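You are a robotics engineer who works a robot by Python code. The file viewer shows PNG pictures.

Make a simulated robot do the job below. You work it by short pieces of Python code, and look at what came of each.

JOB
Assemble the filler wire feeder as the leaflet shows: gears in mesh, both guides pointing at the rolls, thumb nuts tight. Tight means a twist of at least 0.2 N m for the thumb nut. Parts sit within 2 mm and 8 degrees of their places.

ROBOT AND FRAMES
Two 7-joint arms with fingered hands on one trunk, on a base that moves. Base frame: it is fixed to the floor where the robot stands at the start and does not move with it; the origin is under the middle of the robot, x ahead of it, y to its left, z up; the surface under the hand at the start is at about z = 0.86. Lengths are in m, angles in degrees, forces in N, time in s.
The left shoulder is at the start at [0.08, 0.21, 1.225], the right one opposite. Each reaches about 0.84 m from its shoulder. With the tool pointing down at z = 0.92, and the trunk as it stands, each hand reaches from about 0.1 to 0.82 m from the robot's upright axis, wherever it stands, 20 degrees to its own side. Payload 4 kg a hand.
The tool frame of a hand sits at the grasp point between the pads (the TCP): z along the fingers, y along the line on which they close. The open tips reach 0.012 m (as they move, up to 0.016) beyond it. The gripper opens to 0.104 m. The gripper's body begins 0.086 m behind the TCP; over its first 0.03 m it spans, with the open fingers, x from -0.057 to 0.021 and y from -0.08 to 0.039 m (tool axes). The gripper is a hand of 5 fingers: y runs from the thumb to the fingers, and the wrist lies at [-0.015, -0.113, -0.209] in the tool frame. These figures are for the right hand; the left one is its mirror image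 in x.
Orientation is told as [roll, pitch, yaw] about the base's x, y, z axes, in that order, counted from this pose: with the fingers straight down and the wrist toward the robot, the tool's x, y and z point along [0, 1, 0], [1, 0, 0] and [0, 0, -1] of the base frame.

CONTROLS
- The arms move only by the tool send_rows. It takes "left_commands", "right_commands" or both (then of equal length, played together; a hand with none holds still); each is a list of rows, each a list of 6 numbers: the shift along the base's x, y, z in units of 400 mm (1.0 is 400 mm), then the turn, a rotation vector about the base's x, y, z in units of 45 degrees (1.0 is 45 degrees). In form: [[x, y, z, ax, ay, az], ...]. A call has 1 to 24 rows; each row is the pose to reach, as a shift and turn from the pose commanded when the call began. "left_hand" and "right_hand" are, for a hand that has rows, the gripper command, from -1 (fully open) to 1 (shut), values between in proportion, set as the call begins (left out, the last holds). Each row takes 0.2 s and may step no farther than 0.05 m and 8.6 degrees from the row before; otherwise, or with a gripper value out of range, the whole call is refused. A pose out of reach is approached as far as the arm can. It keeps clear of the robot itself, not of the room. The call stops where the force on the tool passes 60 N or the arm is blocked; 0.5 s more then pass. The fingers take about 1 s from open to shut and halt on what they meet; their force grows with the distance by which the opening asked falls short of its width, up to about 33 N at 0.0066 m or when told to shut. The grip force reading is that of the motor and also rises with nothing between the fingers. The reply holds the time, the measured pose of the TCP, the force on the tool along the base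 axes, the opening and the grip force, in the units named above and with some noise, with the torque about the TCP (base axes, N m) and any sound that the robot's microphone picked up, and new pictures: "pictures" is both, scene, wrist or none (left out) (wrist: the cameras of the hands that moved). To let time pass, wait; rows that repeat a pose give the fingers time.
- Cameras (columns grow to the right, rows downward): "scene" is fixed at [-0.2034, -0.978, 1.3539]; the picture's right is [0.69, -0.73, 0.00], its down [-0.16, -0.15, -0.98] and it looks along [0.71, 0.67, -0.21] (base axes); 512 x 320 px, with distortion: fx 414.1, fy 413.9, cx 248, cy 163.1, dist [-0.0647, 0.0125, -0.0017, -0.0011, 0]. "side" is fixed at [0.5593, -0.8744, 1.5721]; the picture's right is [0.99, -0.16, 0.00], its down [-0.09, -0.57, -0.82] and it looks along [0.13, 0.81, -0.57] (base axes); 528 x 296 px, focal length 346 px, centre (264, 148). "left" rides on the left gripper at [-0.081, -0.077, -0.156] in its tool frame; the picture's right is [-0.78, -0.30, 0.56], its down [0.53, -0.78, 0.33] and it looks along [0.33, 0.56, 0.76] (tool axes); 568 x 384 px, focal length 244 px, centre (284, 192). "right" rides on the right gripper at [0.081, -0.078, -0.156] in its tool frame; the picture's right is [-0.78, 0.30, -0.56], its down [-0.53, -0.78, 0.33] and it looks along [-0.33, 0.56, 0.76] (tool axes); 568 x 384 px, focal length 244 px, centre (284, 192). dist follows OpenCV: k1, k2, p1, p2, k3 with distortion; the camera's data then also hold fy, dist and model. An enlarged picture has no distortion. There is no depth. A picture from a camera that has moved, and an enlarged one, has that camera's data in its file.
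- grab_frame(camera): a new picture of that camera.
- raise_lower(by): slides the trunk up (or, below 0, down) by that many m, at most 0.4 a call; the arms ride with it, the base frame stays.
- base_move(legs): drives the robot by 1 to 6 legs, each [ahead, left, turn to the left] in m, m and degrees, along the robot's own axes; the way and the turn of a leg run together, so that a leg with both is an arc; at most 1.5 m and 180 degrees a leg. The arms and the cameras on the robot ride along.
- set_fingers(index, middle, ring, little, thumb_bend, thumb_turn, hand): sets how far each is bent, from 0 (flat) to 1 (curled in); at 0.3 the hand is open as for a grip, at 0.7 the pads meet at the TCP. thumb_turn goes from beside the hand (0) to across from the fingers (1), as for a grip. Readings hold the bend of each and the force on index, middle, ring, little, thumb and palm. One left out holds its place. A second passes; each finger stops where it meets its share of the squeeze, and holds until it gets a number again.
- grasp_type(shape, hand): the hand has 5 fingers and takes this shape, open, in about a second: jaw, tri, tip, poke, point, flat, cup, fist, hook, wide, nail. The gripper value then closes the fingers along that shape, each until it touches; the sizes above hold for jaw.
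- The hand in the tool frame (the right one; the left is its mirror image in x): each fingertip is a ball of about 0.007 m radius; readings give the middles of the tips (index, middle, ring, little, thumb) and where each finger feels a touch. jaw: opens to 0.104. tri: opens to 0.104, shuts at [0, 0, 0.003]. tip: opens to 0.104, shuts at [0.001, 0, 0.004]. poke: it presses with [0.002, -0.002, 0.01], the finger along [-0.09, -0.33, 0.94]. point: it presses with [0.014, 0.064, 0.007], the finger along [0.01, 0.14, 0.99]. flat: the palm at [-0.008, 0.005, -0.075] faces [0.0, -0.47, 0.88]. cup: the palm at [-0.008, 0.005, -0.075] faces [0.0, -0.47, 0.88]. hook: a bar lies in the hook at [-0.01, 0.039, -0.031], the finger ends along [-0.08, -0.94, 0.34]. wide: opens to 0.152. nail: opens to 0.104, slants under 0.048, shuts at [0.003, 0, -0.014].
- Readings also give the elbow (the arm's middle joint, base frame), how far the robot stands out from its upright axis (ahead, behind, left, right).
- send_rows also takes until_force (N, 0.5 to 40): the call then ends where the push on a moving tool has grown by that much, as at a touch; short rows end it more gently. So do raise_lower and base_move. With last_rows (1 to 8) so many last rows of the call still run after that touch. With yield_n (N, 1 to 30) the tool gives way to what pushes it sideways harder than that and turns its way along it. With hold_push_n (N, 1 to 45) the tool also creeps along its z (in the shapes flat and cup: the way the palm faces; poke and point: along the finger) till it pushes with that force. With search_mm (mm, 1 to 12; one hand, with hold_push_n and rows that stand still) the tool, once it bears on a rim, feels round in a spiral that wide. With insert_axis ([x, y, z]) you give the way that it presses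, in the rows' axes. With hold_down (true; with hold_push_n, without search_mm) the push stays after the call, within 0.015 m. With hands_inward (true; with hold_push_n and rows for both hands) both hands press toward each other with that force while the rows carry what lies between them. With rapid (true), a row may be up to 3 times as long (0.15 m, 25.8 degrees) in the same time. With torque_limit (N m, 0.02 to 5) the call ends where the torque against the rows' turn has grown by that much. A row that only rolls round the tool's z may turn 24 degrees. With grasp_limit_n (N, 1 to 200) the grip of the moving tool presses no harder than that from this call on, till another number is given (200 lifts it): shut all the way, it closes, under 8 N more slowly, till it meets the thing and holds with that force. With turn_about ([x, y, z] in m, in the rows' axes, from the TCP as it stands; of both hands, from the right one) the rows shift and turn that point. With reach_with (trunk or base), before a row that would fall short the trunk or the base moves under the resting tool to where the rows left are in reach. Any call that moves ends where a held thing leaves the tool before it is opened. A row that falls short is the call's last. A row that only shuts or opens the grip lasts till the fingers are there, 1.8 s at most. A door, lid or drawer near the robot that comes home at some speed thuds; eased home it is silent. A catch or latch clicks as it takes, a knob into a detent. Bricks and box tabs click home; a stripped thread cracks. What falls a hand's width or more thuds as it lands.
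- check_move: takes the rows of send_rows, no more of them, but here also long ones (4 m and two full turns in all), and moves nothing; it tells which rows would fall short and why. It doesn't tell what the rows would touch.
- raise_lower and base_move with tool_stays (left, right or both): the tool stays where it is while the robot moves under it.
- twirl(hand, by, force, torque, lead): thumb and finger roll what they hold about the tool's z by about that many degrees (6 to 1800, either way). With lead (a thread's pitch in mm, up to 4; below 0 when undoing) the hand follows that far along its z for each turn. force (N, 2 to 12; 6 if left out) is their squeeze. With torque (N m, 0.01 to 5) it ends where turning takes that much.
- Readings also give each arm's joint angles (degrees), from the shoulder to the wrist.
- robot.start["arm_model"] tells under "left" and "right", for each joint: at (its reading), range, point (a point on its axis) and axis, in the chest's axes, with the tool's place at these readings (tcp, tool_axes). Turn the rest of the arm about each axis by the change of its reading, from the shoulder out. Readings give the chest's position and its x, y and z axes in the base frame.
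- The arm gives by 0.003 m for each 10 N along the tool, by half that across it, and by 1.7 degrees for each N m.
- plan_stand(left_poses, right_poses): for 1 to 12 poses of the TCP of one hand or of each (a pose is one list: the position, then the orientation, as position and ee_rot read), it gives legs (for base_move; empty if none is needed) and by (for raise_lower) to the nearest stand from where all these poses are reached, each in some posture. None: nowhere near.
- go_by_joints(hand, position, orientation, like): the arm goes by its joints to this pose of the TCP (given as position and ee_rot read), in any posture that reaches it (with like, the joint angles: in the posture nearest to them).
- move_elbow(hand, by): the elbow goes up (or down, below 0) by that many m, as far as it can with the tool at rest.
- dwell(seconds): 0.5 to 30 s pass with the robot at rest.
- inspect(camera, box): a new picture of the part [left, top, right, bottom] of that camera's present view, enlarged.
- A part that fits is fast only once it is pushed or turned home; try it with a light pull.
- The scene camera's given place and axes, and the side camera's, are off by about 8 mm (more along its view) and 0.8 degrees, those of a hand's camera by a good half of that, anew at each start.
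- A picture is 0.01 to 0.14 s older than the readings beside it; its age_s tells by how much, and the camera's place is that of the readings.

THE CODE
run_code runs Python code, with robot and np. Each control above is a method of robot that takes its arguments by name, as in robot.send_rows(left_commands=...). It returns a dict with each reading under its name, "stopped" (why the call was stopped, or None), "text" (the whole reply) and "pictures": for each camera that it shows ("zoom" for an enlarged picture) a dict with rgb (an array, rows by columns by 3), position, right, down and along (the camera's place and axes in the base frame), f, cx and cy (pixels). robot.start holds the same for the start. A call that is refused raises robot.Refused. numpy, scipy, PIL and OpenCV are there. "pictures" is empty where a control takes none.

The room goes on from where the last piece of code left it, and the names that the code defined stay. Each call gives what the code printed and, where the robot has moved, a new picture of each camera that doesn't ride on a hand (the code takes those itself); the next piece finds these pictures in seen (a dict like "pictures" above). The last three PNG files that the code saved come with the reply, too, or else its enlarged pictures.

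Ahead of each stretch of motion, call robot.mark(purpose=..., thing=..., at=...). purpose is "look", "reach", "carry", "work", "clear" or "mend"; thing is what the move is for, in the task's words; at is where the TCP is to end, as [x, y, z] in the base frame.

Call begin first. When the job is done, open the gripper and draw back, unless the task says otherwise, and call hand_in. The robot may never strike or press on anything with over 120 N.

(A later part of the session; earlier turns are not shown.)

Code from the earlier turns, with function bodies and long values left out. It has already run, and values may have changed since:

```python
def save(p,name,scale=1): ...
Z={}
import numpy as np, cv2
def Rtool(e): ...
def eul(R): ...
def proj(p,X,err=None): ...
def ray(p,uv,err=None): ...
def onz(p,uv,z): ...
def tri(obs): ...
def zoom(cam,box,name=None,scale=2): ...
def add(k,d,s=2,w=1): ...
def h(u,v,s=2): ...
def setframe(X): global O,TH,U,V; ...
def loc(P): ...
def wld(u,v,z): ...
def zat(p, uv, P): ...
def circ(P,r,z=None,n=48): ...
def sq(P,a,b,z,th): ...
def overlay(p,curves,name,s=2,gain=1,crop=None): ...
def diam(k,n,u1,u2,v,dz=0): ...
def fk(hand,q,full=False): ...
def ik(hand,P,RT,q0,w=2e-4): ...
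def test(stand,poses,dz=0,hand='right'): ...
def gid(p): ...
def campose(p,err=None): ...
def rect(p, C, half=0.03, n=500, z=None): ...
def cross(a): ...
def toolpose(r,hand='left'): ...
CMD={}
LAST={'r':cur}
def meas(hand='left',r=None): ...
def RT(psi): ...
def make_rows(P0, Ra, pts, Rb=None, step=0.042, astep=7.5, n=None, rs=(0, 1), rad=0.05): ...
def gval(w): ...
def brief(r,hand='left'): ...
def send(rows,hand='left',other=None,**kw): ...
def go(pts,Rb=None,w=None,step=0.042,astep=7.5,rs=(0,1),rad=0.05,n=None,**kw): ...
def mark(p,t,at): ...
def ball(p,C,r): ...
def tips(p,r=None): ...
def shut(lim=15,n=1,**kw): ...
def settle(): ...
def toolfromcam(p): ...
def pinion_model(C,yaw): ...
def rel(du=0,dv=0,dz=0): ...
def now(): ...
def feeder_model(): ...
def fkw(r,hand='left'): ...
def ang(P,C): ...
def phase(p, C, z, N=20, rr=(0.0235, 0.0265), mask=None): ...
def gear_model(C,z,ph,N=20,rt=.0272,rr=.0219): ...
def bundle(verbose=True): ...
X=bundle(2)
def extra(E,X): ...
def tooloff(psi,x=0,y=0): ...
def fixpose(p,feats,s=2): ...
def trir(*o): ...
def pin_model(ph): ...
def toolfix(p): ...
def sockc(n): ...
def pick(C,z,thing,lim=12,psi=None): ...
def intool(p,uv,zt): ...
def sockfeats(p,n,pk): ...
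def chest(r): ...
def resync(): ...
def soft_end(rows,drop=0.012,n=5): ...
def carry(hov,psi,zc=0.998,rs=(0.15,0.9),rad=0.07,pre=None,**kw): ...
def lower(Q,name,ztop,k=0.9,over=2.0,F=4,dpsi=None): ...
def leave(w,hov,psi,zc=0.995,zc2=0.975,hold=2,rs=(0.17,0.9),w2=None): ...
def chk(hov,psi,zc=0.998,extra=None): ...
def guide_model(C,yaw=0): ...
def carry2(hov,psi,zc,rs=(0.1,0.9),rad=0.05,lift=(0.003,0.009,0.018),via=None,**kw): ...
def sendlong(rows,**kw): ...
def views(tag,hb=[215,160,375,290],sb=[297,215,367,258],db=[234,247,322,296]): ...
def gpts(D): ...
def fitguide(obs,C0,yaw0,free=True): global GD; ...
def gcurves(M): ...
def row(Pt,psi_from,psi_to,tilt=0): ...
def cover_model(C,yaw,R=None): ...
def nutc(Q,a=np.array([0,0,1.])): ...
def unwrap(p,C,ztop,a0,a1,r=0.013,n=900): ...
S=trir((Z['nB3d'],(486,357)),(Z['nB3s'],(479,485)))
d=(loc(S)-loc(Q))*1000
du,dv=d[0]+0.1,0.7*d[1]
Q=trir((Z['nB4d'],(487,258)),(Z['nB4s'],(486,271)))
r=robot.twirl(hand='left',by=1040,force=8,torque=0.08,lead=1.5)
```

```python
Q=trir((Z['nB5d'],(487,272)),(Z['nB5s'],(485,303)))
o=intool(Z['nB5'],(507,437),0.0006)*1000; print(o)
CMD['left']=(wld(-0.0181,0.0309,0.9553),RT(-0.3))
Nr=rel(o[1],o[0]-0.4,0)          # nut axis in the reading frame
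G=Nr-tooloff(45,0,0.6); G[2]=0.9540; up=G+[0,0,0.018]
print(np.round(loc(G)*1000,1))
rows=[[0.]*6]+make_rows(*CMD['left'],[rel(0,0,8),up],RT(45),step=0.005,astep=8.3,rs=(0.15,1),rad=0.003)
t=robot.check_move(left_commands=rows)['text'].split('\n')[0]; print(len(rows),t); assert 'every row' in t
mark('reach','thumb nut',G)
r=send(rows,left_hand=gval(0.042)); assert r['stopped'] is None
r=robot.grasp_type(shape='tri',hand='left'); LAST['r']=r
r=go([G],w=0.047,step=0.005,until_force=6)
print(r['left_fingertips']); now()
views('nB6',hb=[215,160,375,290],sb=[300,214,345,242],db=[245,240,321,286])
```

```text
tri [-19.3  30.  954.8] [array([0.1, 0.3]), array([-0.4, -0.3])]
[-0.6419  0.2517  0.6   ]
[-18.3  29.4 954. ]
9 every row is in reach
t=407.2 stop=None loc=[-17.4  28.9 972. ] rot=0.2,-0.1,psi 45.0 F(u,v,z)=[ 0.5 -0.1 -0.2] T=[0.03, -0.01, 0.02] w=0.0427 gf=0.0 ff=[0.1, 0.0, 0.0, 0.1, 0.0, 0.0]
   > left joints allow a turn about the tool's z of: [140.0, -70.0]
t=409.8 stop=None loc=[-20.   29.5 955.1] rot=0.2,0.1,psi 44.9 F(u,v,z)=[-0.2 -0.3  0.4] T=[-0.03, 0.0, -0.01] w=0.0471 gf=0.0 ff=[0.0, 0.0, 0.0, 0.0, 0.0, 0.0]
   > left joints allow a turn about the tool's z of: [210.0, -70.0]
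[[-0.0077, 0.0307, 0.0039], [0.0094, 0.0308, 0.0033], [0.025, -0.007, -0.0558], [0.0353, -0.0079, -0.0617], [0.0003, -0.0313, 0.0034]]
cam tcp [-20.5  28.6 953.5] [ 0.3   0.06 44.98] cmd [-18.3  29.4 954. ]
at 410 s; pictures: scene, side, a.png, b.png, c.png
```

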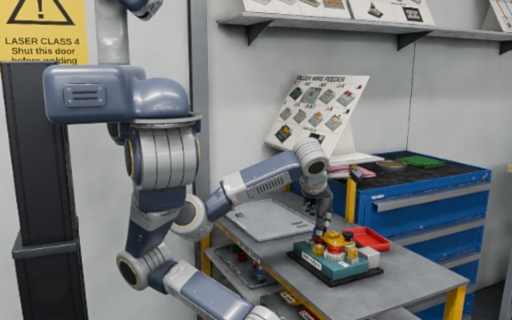

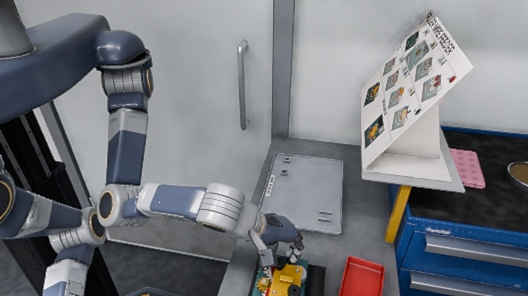

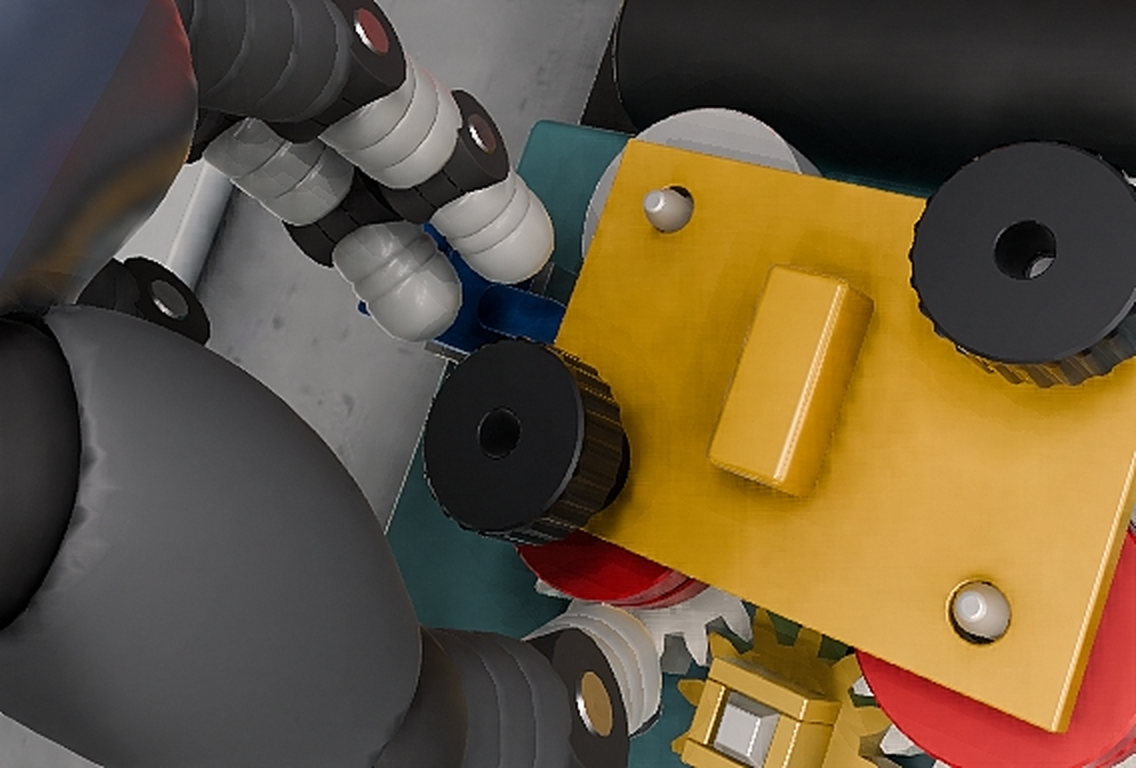

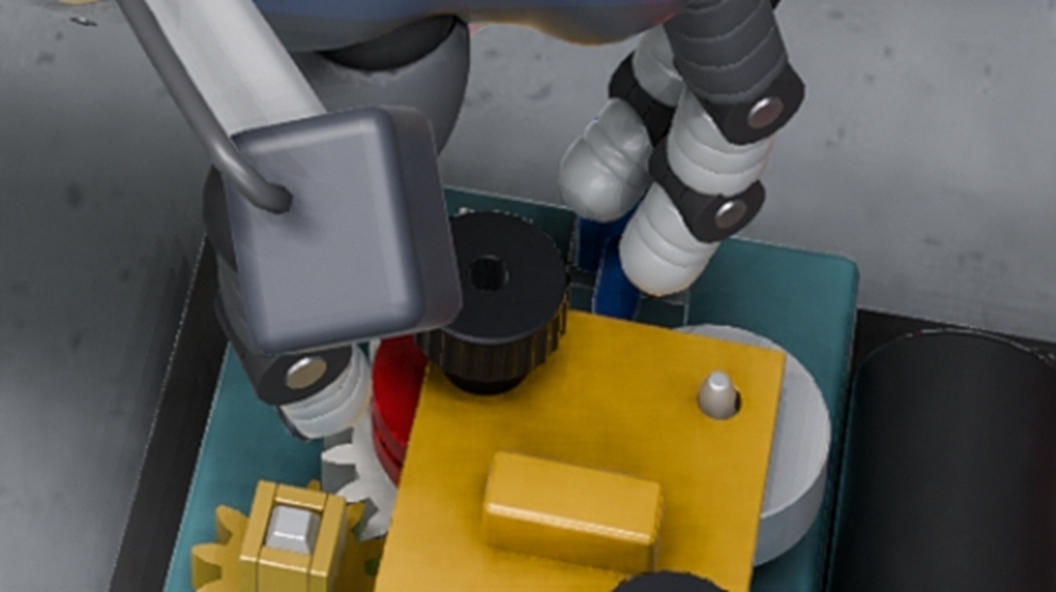

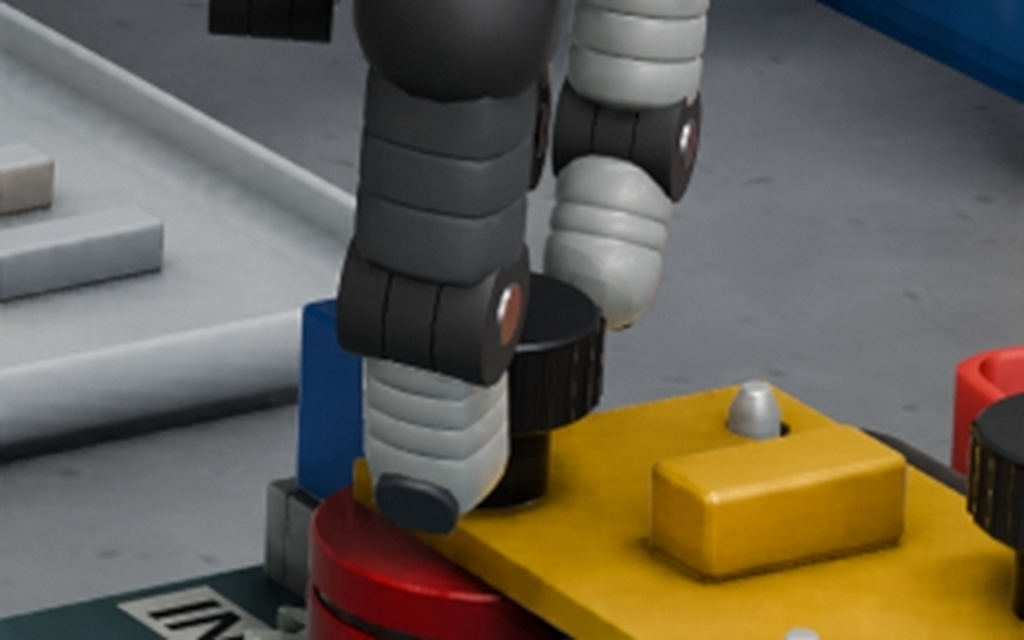

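```python
print(np.round(intool(Z['nB6'],(499,433),-0.0003)*1000,1))
mark('work','thumb nut',CMD['left'][0])
r=shut(26); print(r['left_fingertips'],r['left_touch'])
ff=r['left_finger forces']; assert ff[0]>4 and ff[1]>4
t0=r['left_wrist_torque'][2]
ang=np.cumsum([2,3]+[4]*12+[3]*10)
rows=[[0,0,0,0,0,-float(a)/45] for a in ang]
r=send(rows,torque_limit=float(np.clip(0.28-t0,0.24,0.32))); print(r['left_fingertips'],r['left_touch'])
views('nB7',hb=[215,160,375,290],sb=[300,214,345,242],db=[245,240,321,286])
```

```text
[-0.2  0.9 -0.3]
t=411.6 stop=None loc=[-19.7  29.4 955.1] rot=0.2,0.0,psi 44.8 F(u,v,z)=[ 3.2  0.1 -0.7] T=[0.02, -0.04, -0.08] w=0.0159 gf=25.6 ff=[14.5, 12.0, 0.0, 0.0, 24.3, 0.0]
   > left joints allow a turn about the tool's z of: [210.0, -70.0]
[[-0.0074, 0.0151, 0.004], [0.0101, 0.0152, 0.0041], [0.0249, -0.007, -0.06], [0.0341, -0.0078, -0.0658], [-0.0002, -0.0163, 0.002]] [[-0.0054, 0.0117, 0.0044], [0.0072, 0.0111, 0.0032], None, None, [-0.0006, -0.0109, 0.0023]]
t=418.9 stop=stopped in row 24 (left hand): the torque grew by the amount asked; the commanded pose is now the measured one loc=[-17.9  30.8 955.3] rot=0.4,0.1,psi -37.1 F(u,v,z)=[-0.2  1.5  0. ] T=[-0.07, -0.01, 0.31] w=0.0135 gf=26.2 ff=[12.3, 17.4, 0.1, 0.0, 27.7, 0.1]
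   > left joints allow a turn about the tool's z of: [130.0, -160.0]
   > stopped in row 24 (left hand): the torque grew by the amount asked; the commanded pose is now the measured one
[[-0.0074, 0.0151, 0.004], [0.0089, 0.0138, 0.004], [0.0256, -0.0045, -0.066], [0.0373, -0.0059, -0.0715], [-0.0007, -0.0165, 0.0029]] [[-0.0066, 0.0112, 0.0041], [0.0063, 0.011, 0.0044], None, None, [-0.0003, -0.0126, 0.003]]
at 419 s; pictures: scene, side, a.png, b.png, c.png
```

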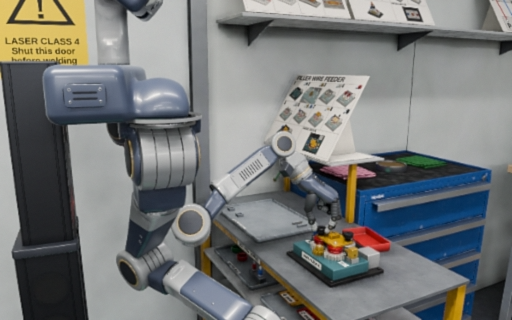

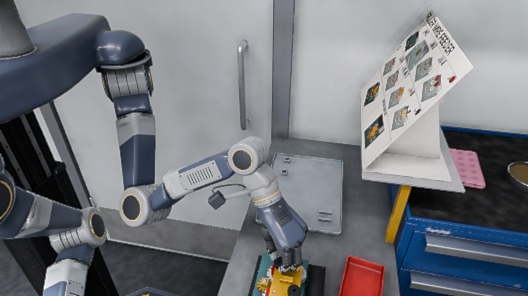

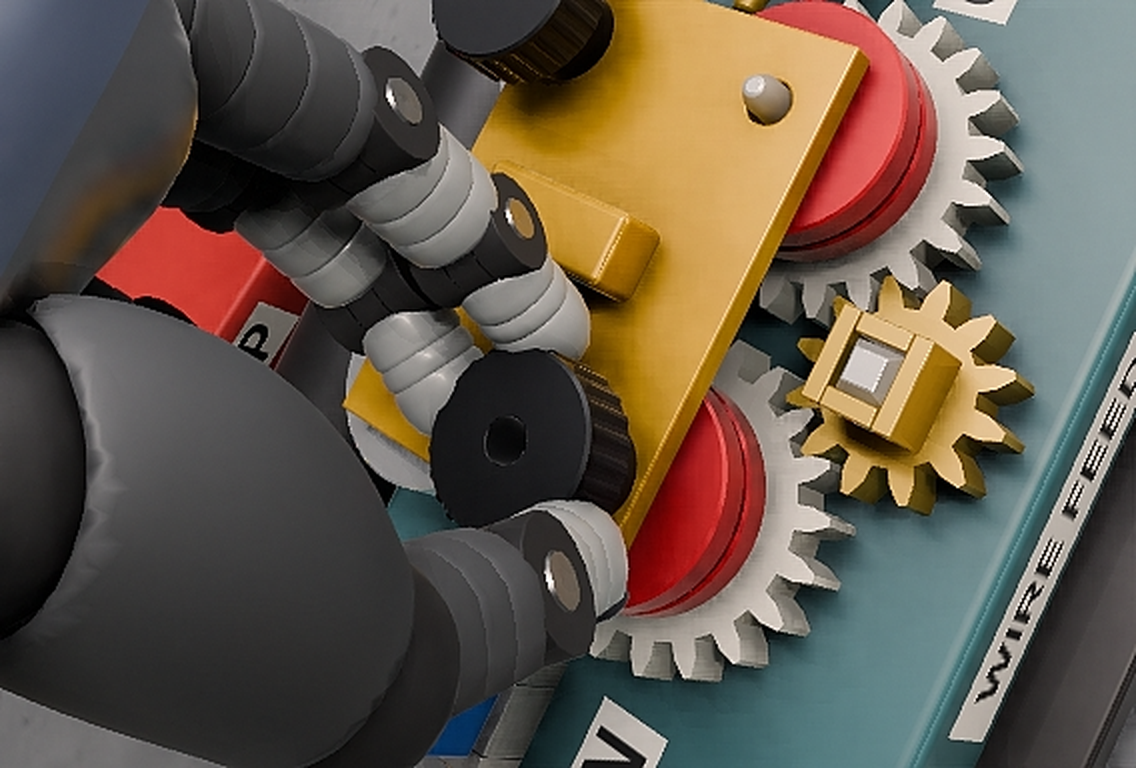

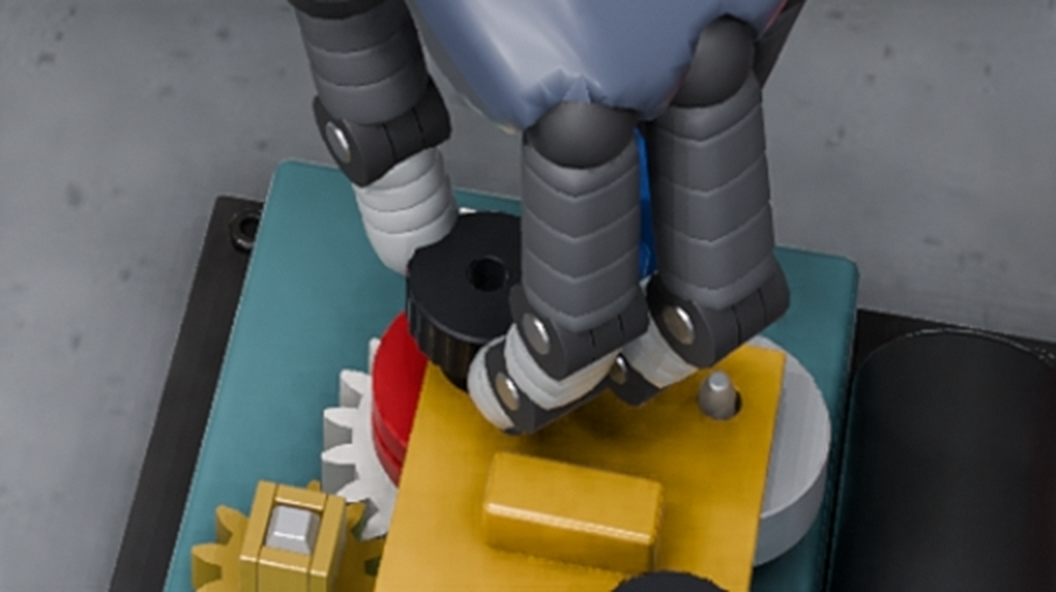

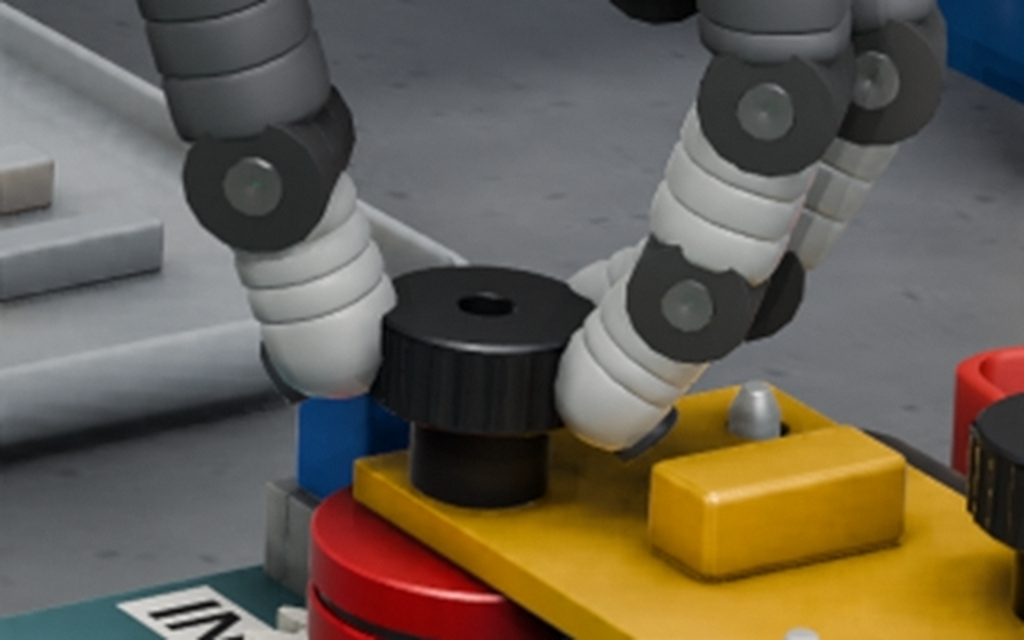

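```python
CMD['left']=(wld(-0.0181,0.0308,0.9553),RT(-37.1))
END=wld(-0.135,0.075,1.065)
P=CMD['left'][0]+[0,0,0.036]
rows2=make_rows(P,RT(-37.1),[P+[0,0,0.05],END],RT(-10),step=0.035,rad=0.04)
t=robot.check_move(left_commands=[list(map(float,np.array(x)+[0,0,0.036/0.4,0,0,0])) for x in rows2])['text'].split('\n')[0]; print(len(rows2),t); assert 'every row' in t
mark('clear','thumb nut',END)
r=send([[0.]*6]*2+[[0,0,z/400,0,0,0] for z in (4,12,24,36)],left_hand=gval(0.033))
assert r['stopped'] is None
Z['fin0']=zoom('left',[190,110,440,310],'a.png')
r=send(rows2,left_hand=-1.0)
Z['fin1d']=zoom('side',[240,240,330,296],'b.png')
Z['fin1s']=zoom('scene',[288,220,388,284],'c.png')
```

```text
7 every row is in reach
t=421.3 stop=None loc=[-17.2  29.2 990.2] rot=0.4,0.1,psi -37.5 F(u,v,z)=[-0.7 -0.1  0.2] T=[-0.01, 0.0, 0.0] w=0.0332 gf=0.1 ff=[0.0, 0.0, 0.1, 0.0, 0.0, 0.1]
   > left joints allow a turn about the tool's z of: [50.0, -150.0]
t=423.1 stop=None loc=[-135.2   73.9 1062.9] rot=0.3,-0.1,psi -10.2 F(u,v,z)=[ 0.2 -0.2  0.2] T=[0.01, -0.03, -0.01] w=0.0976 gf=0.0 ff=[0.0, 0.0, 0.0, 0.0, 0.1, 0.0]
   > left joints allow a turn about the tool's z of: [70.0, 0.0]
at 424 s; pictures: scene, side, a.png, b.png, c.png
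```

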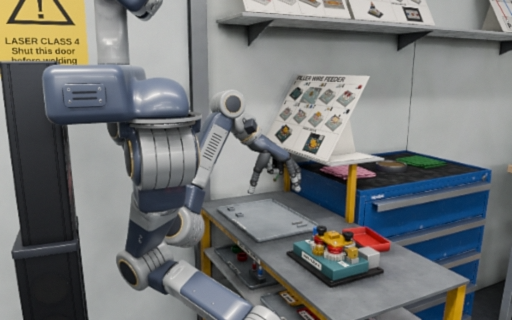

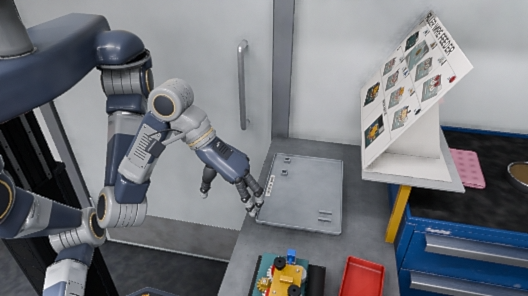

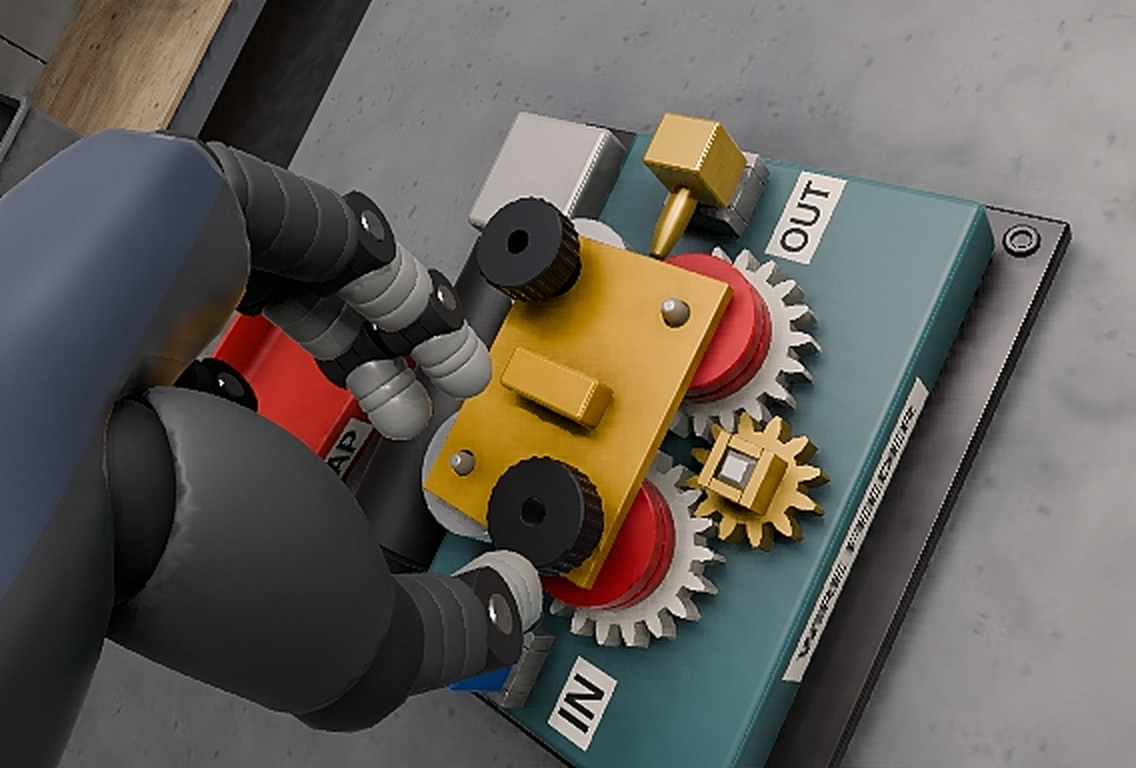

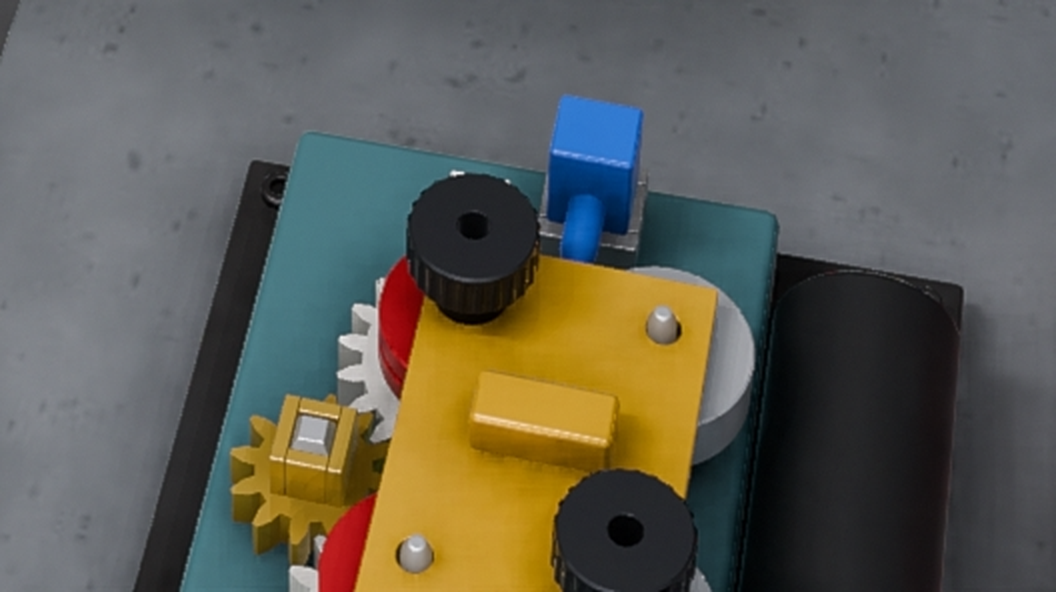

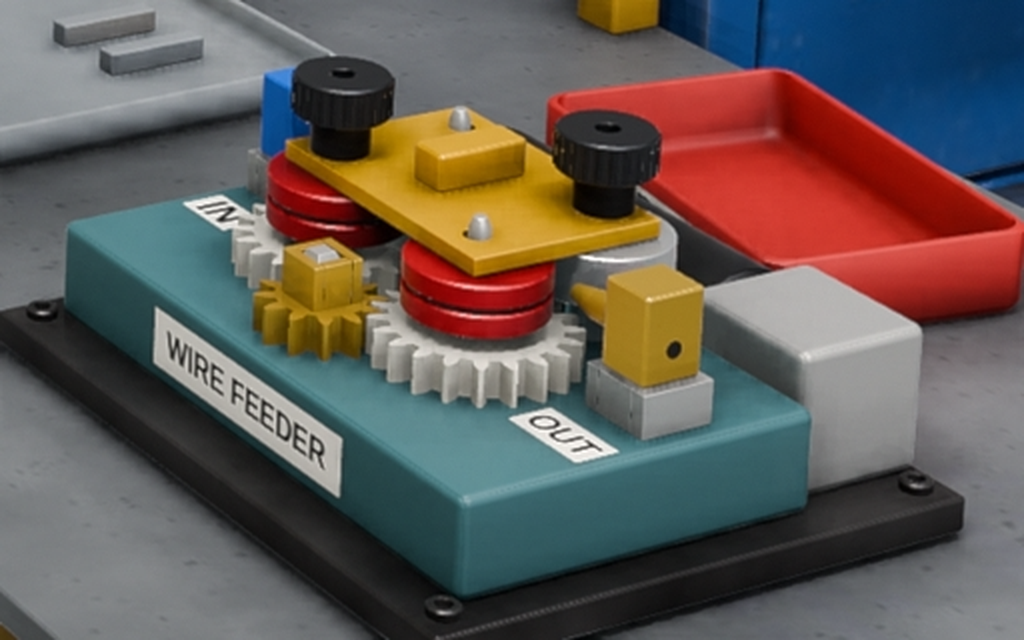

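```python
trir((Z['fin1d'],(472,225)),(Z['fin1s'],(343,73)))
trir((Z['fin1d'],(625,529)),(Z['fin1s'],(607,128)))
trir((Z['fin1d'],(716,290)),(Z['fin1s'],(456,108)))
Z['fin2']=zoom('scene',[262,72,372,168],'a.png')
p=robot.grab_frame(camera='left')['pictures']['left']; p['cam']='left'
c=proj(p,wld(0,0,0.92)); print(c)
Z['fin3']=zoom('left',[max(0,c[0]-95),max(0,c[1]-70),min(568,c[0]+95),min(384,c[1]+70)],'b.png')
Z['fin4']=zoom('scene',[325,220,365,245],'c.png')
```

```text
tri [-19.5  29.6 954.9] [array([0.1, 0.2]), array([-0.1, -0.1])]
tri [ 19.7 -29.9 954.4] [array([0. , 0.1]), array([-0.1, -0. ])]
tri [ 29.2  42.8 931. ] [array([-0.7, -1.6]), array([1. , 0.7])]
[333.9926 151.9057]
at 427 s; pictures: a.png, b.png, c.png
```

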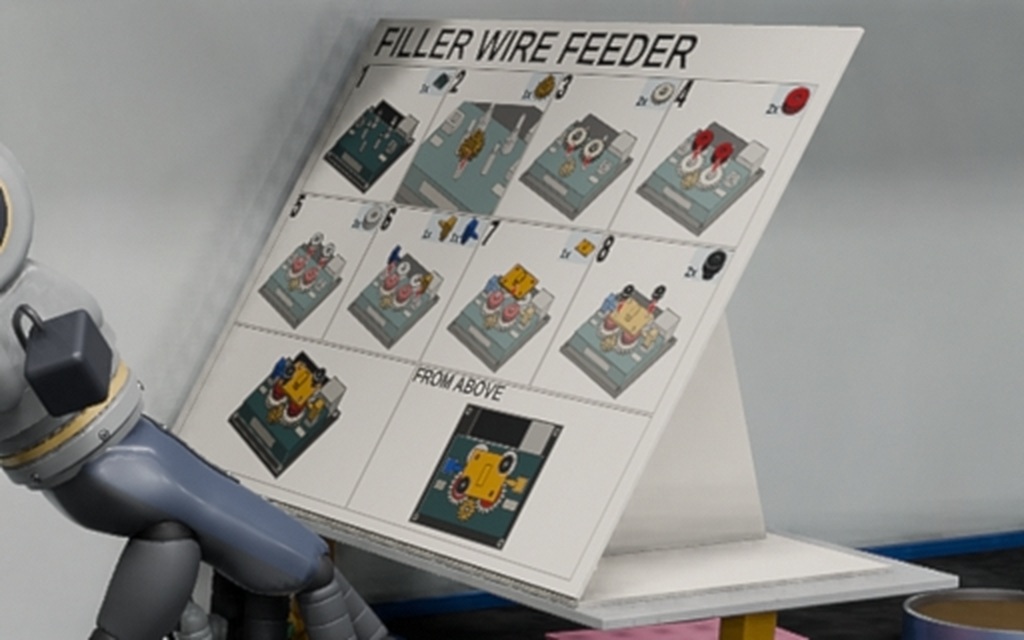

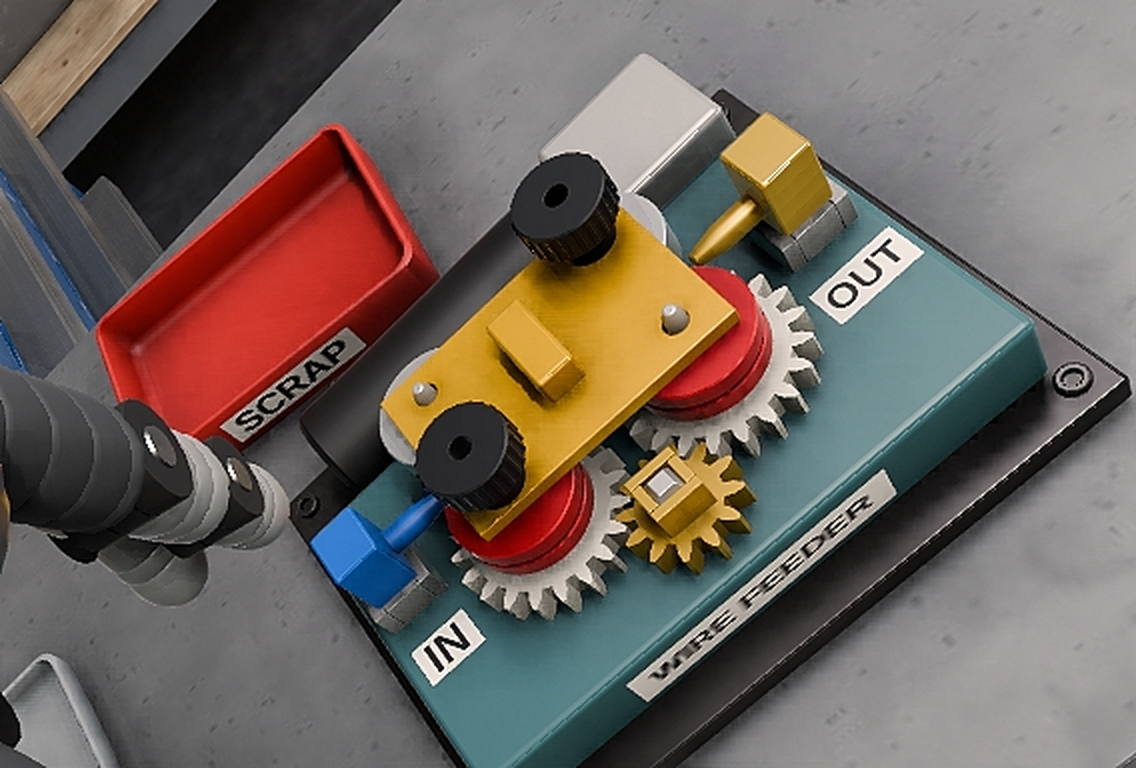

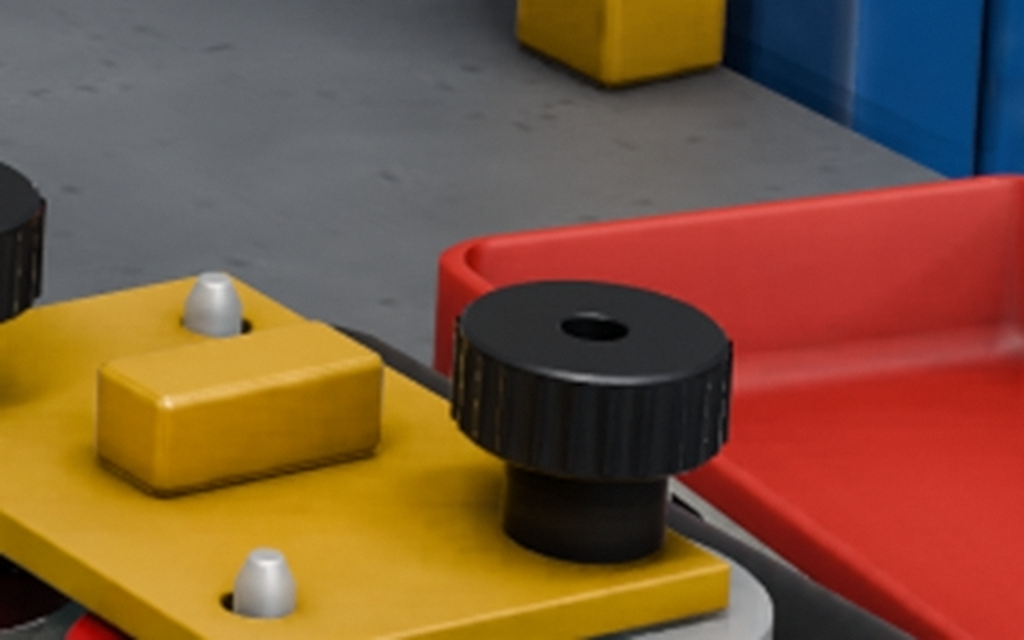

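Request:
hand_in()

```text
Handed in.
```

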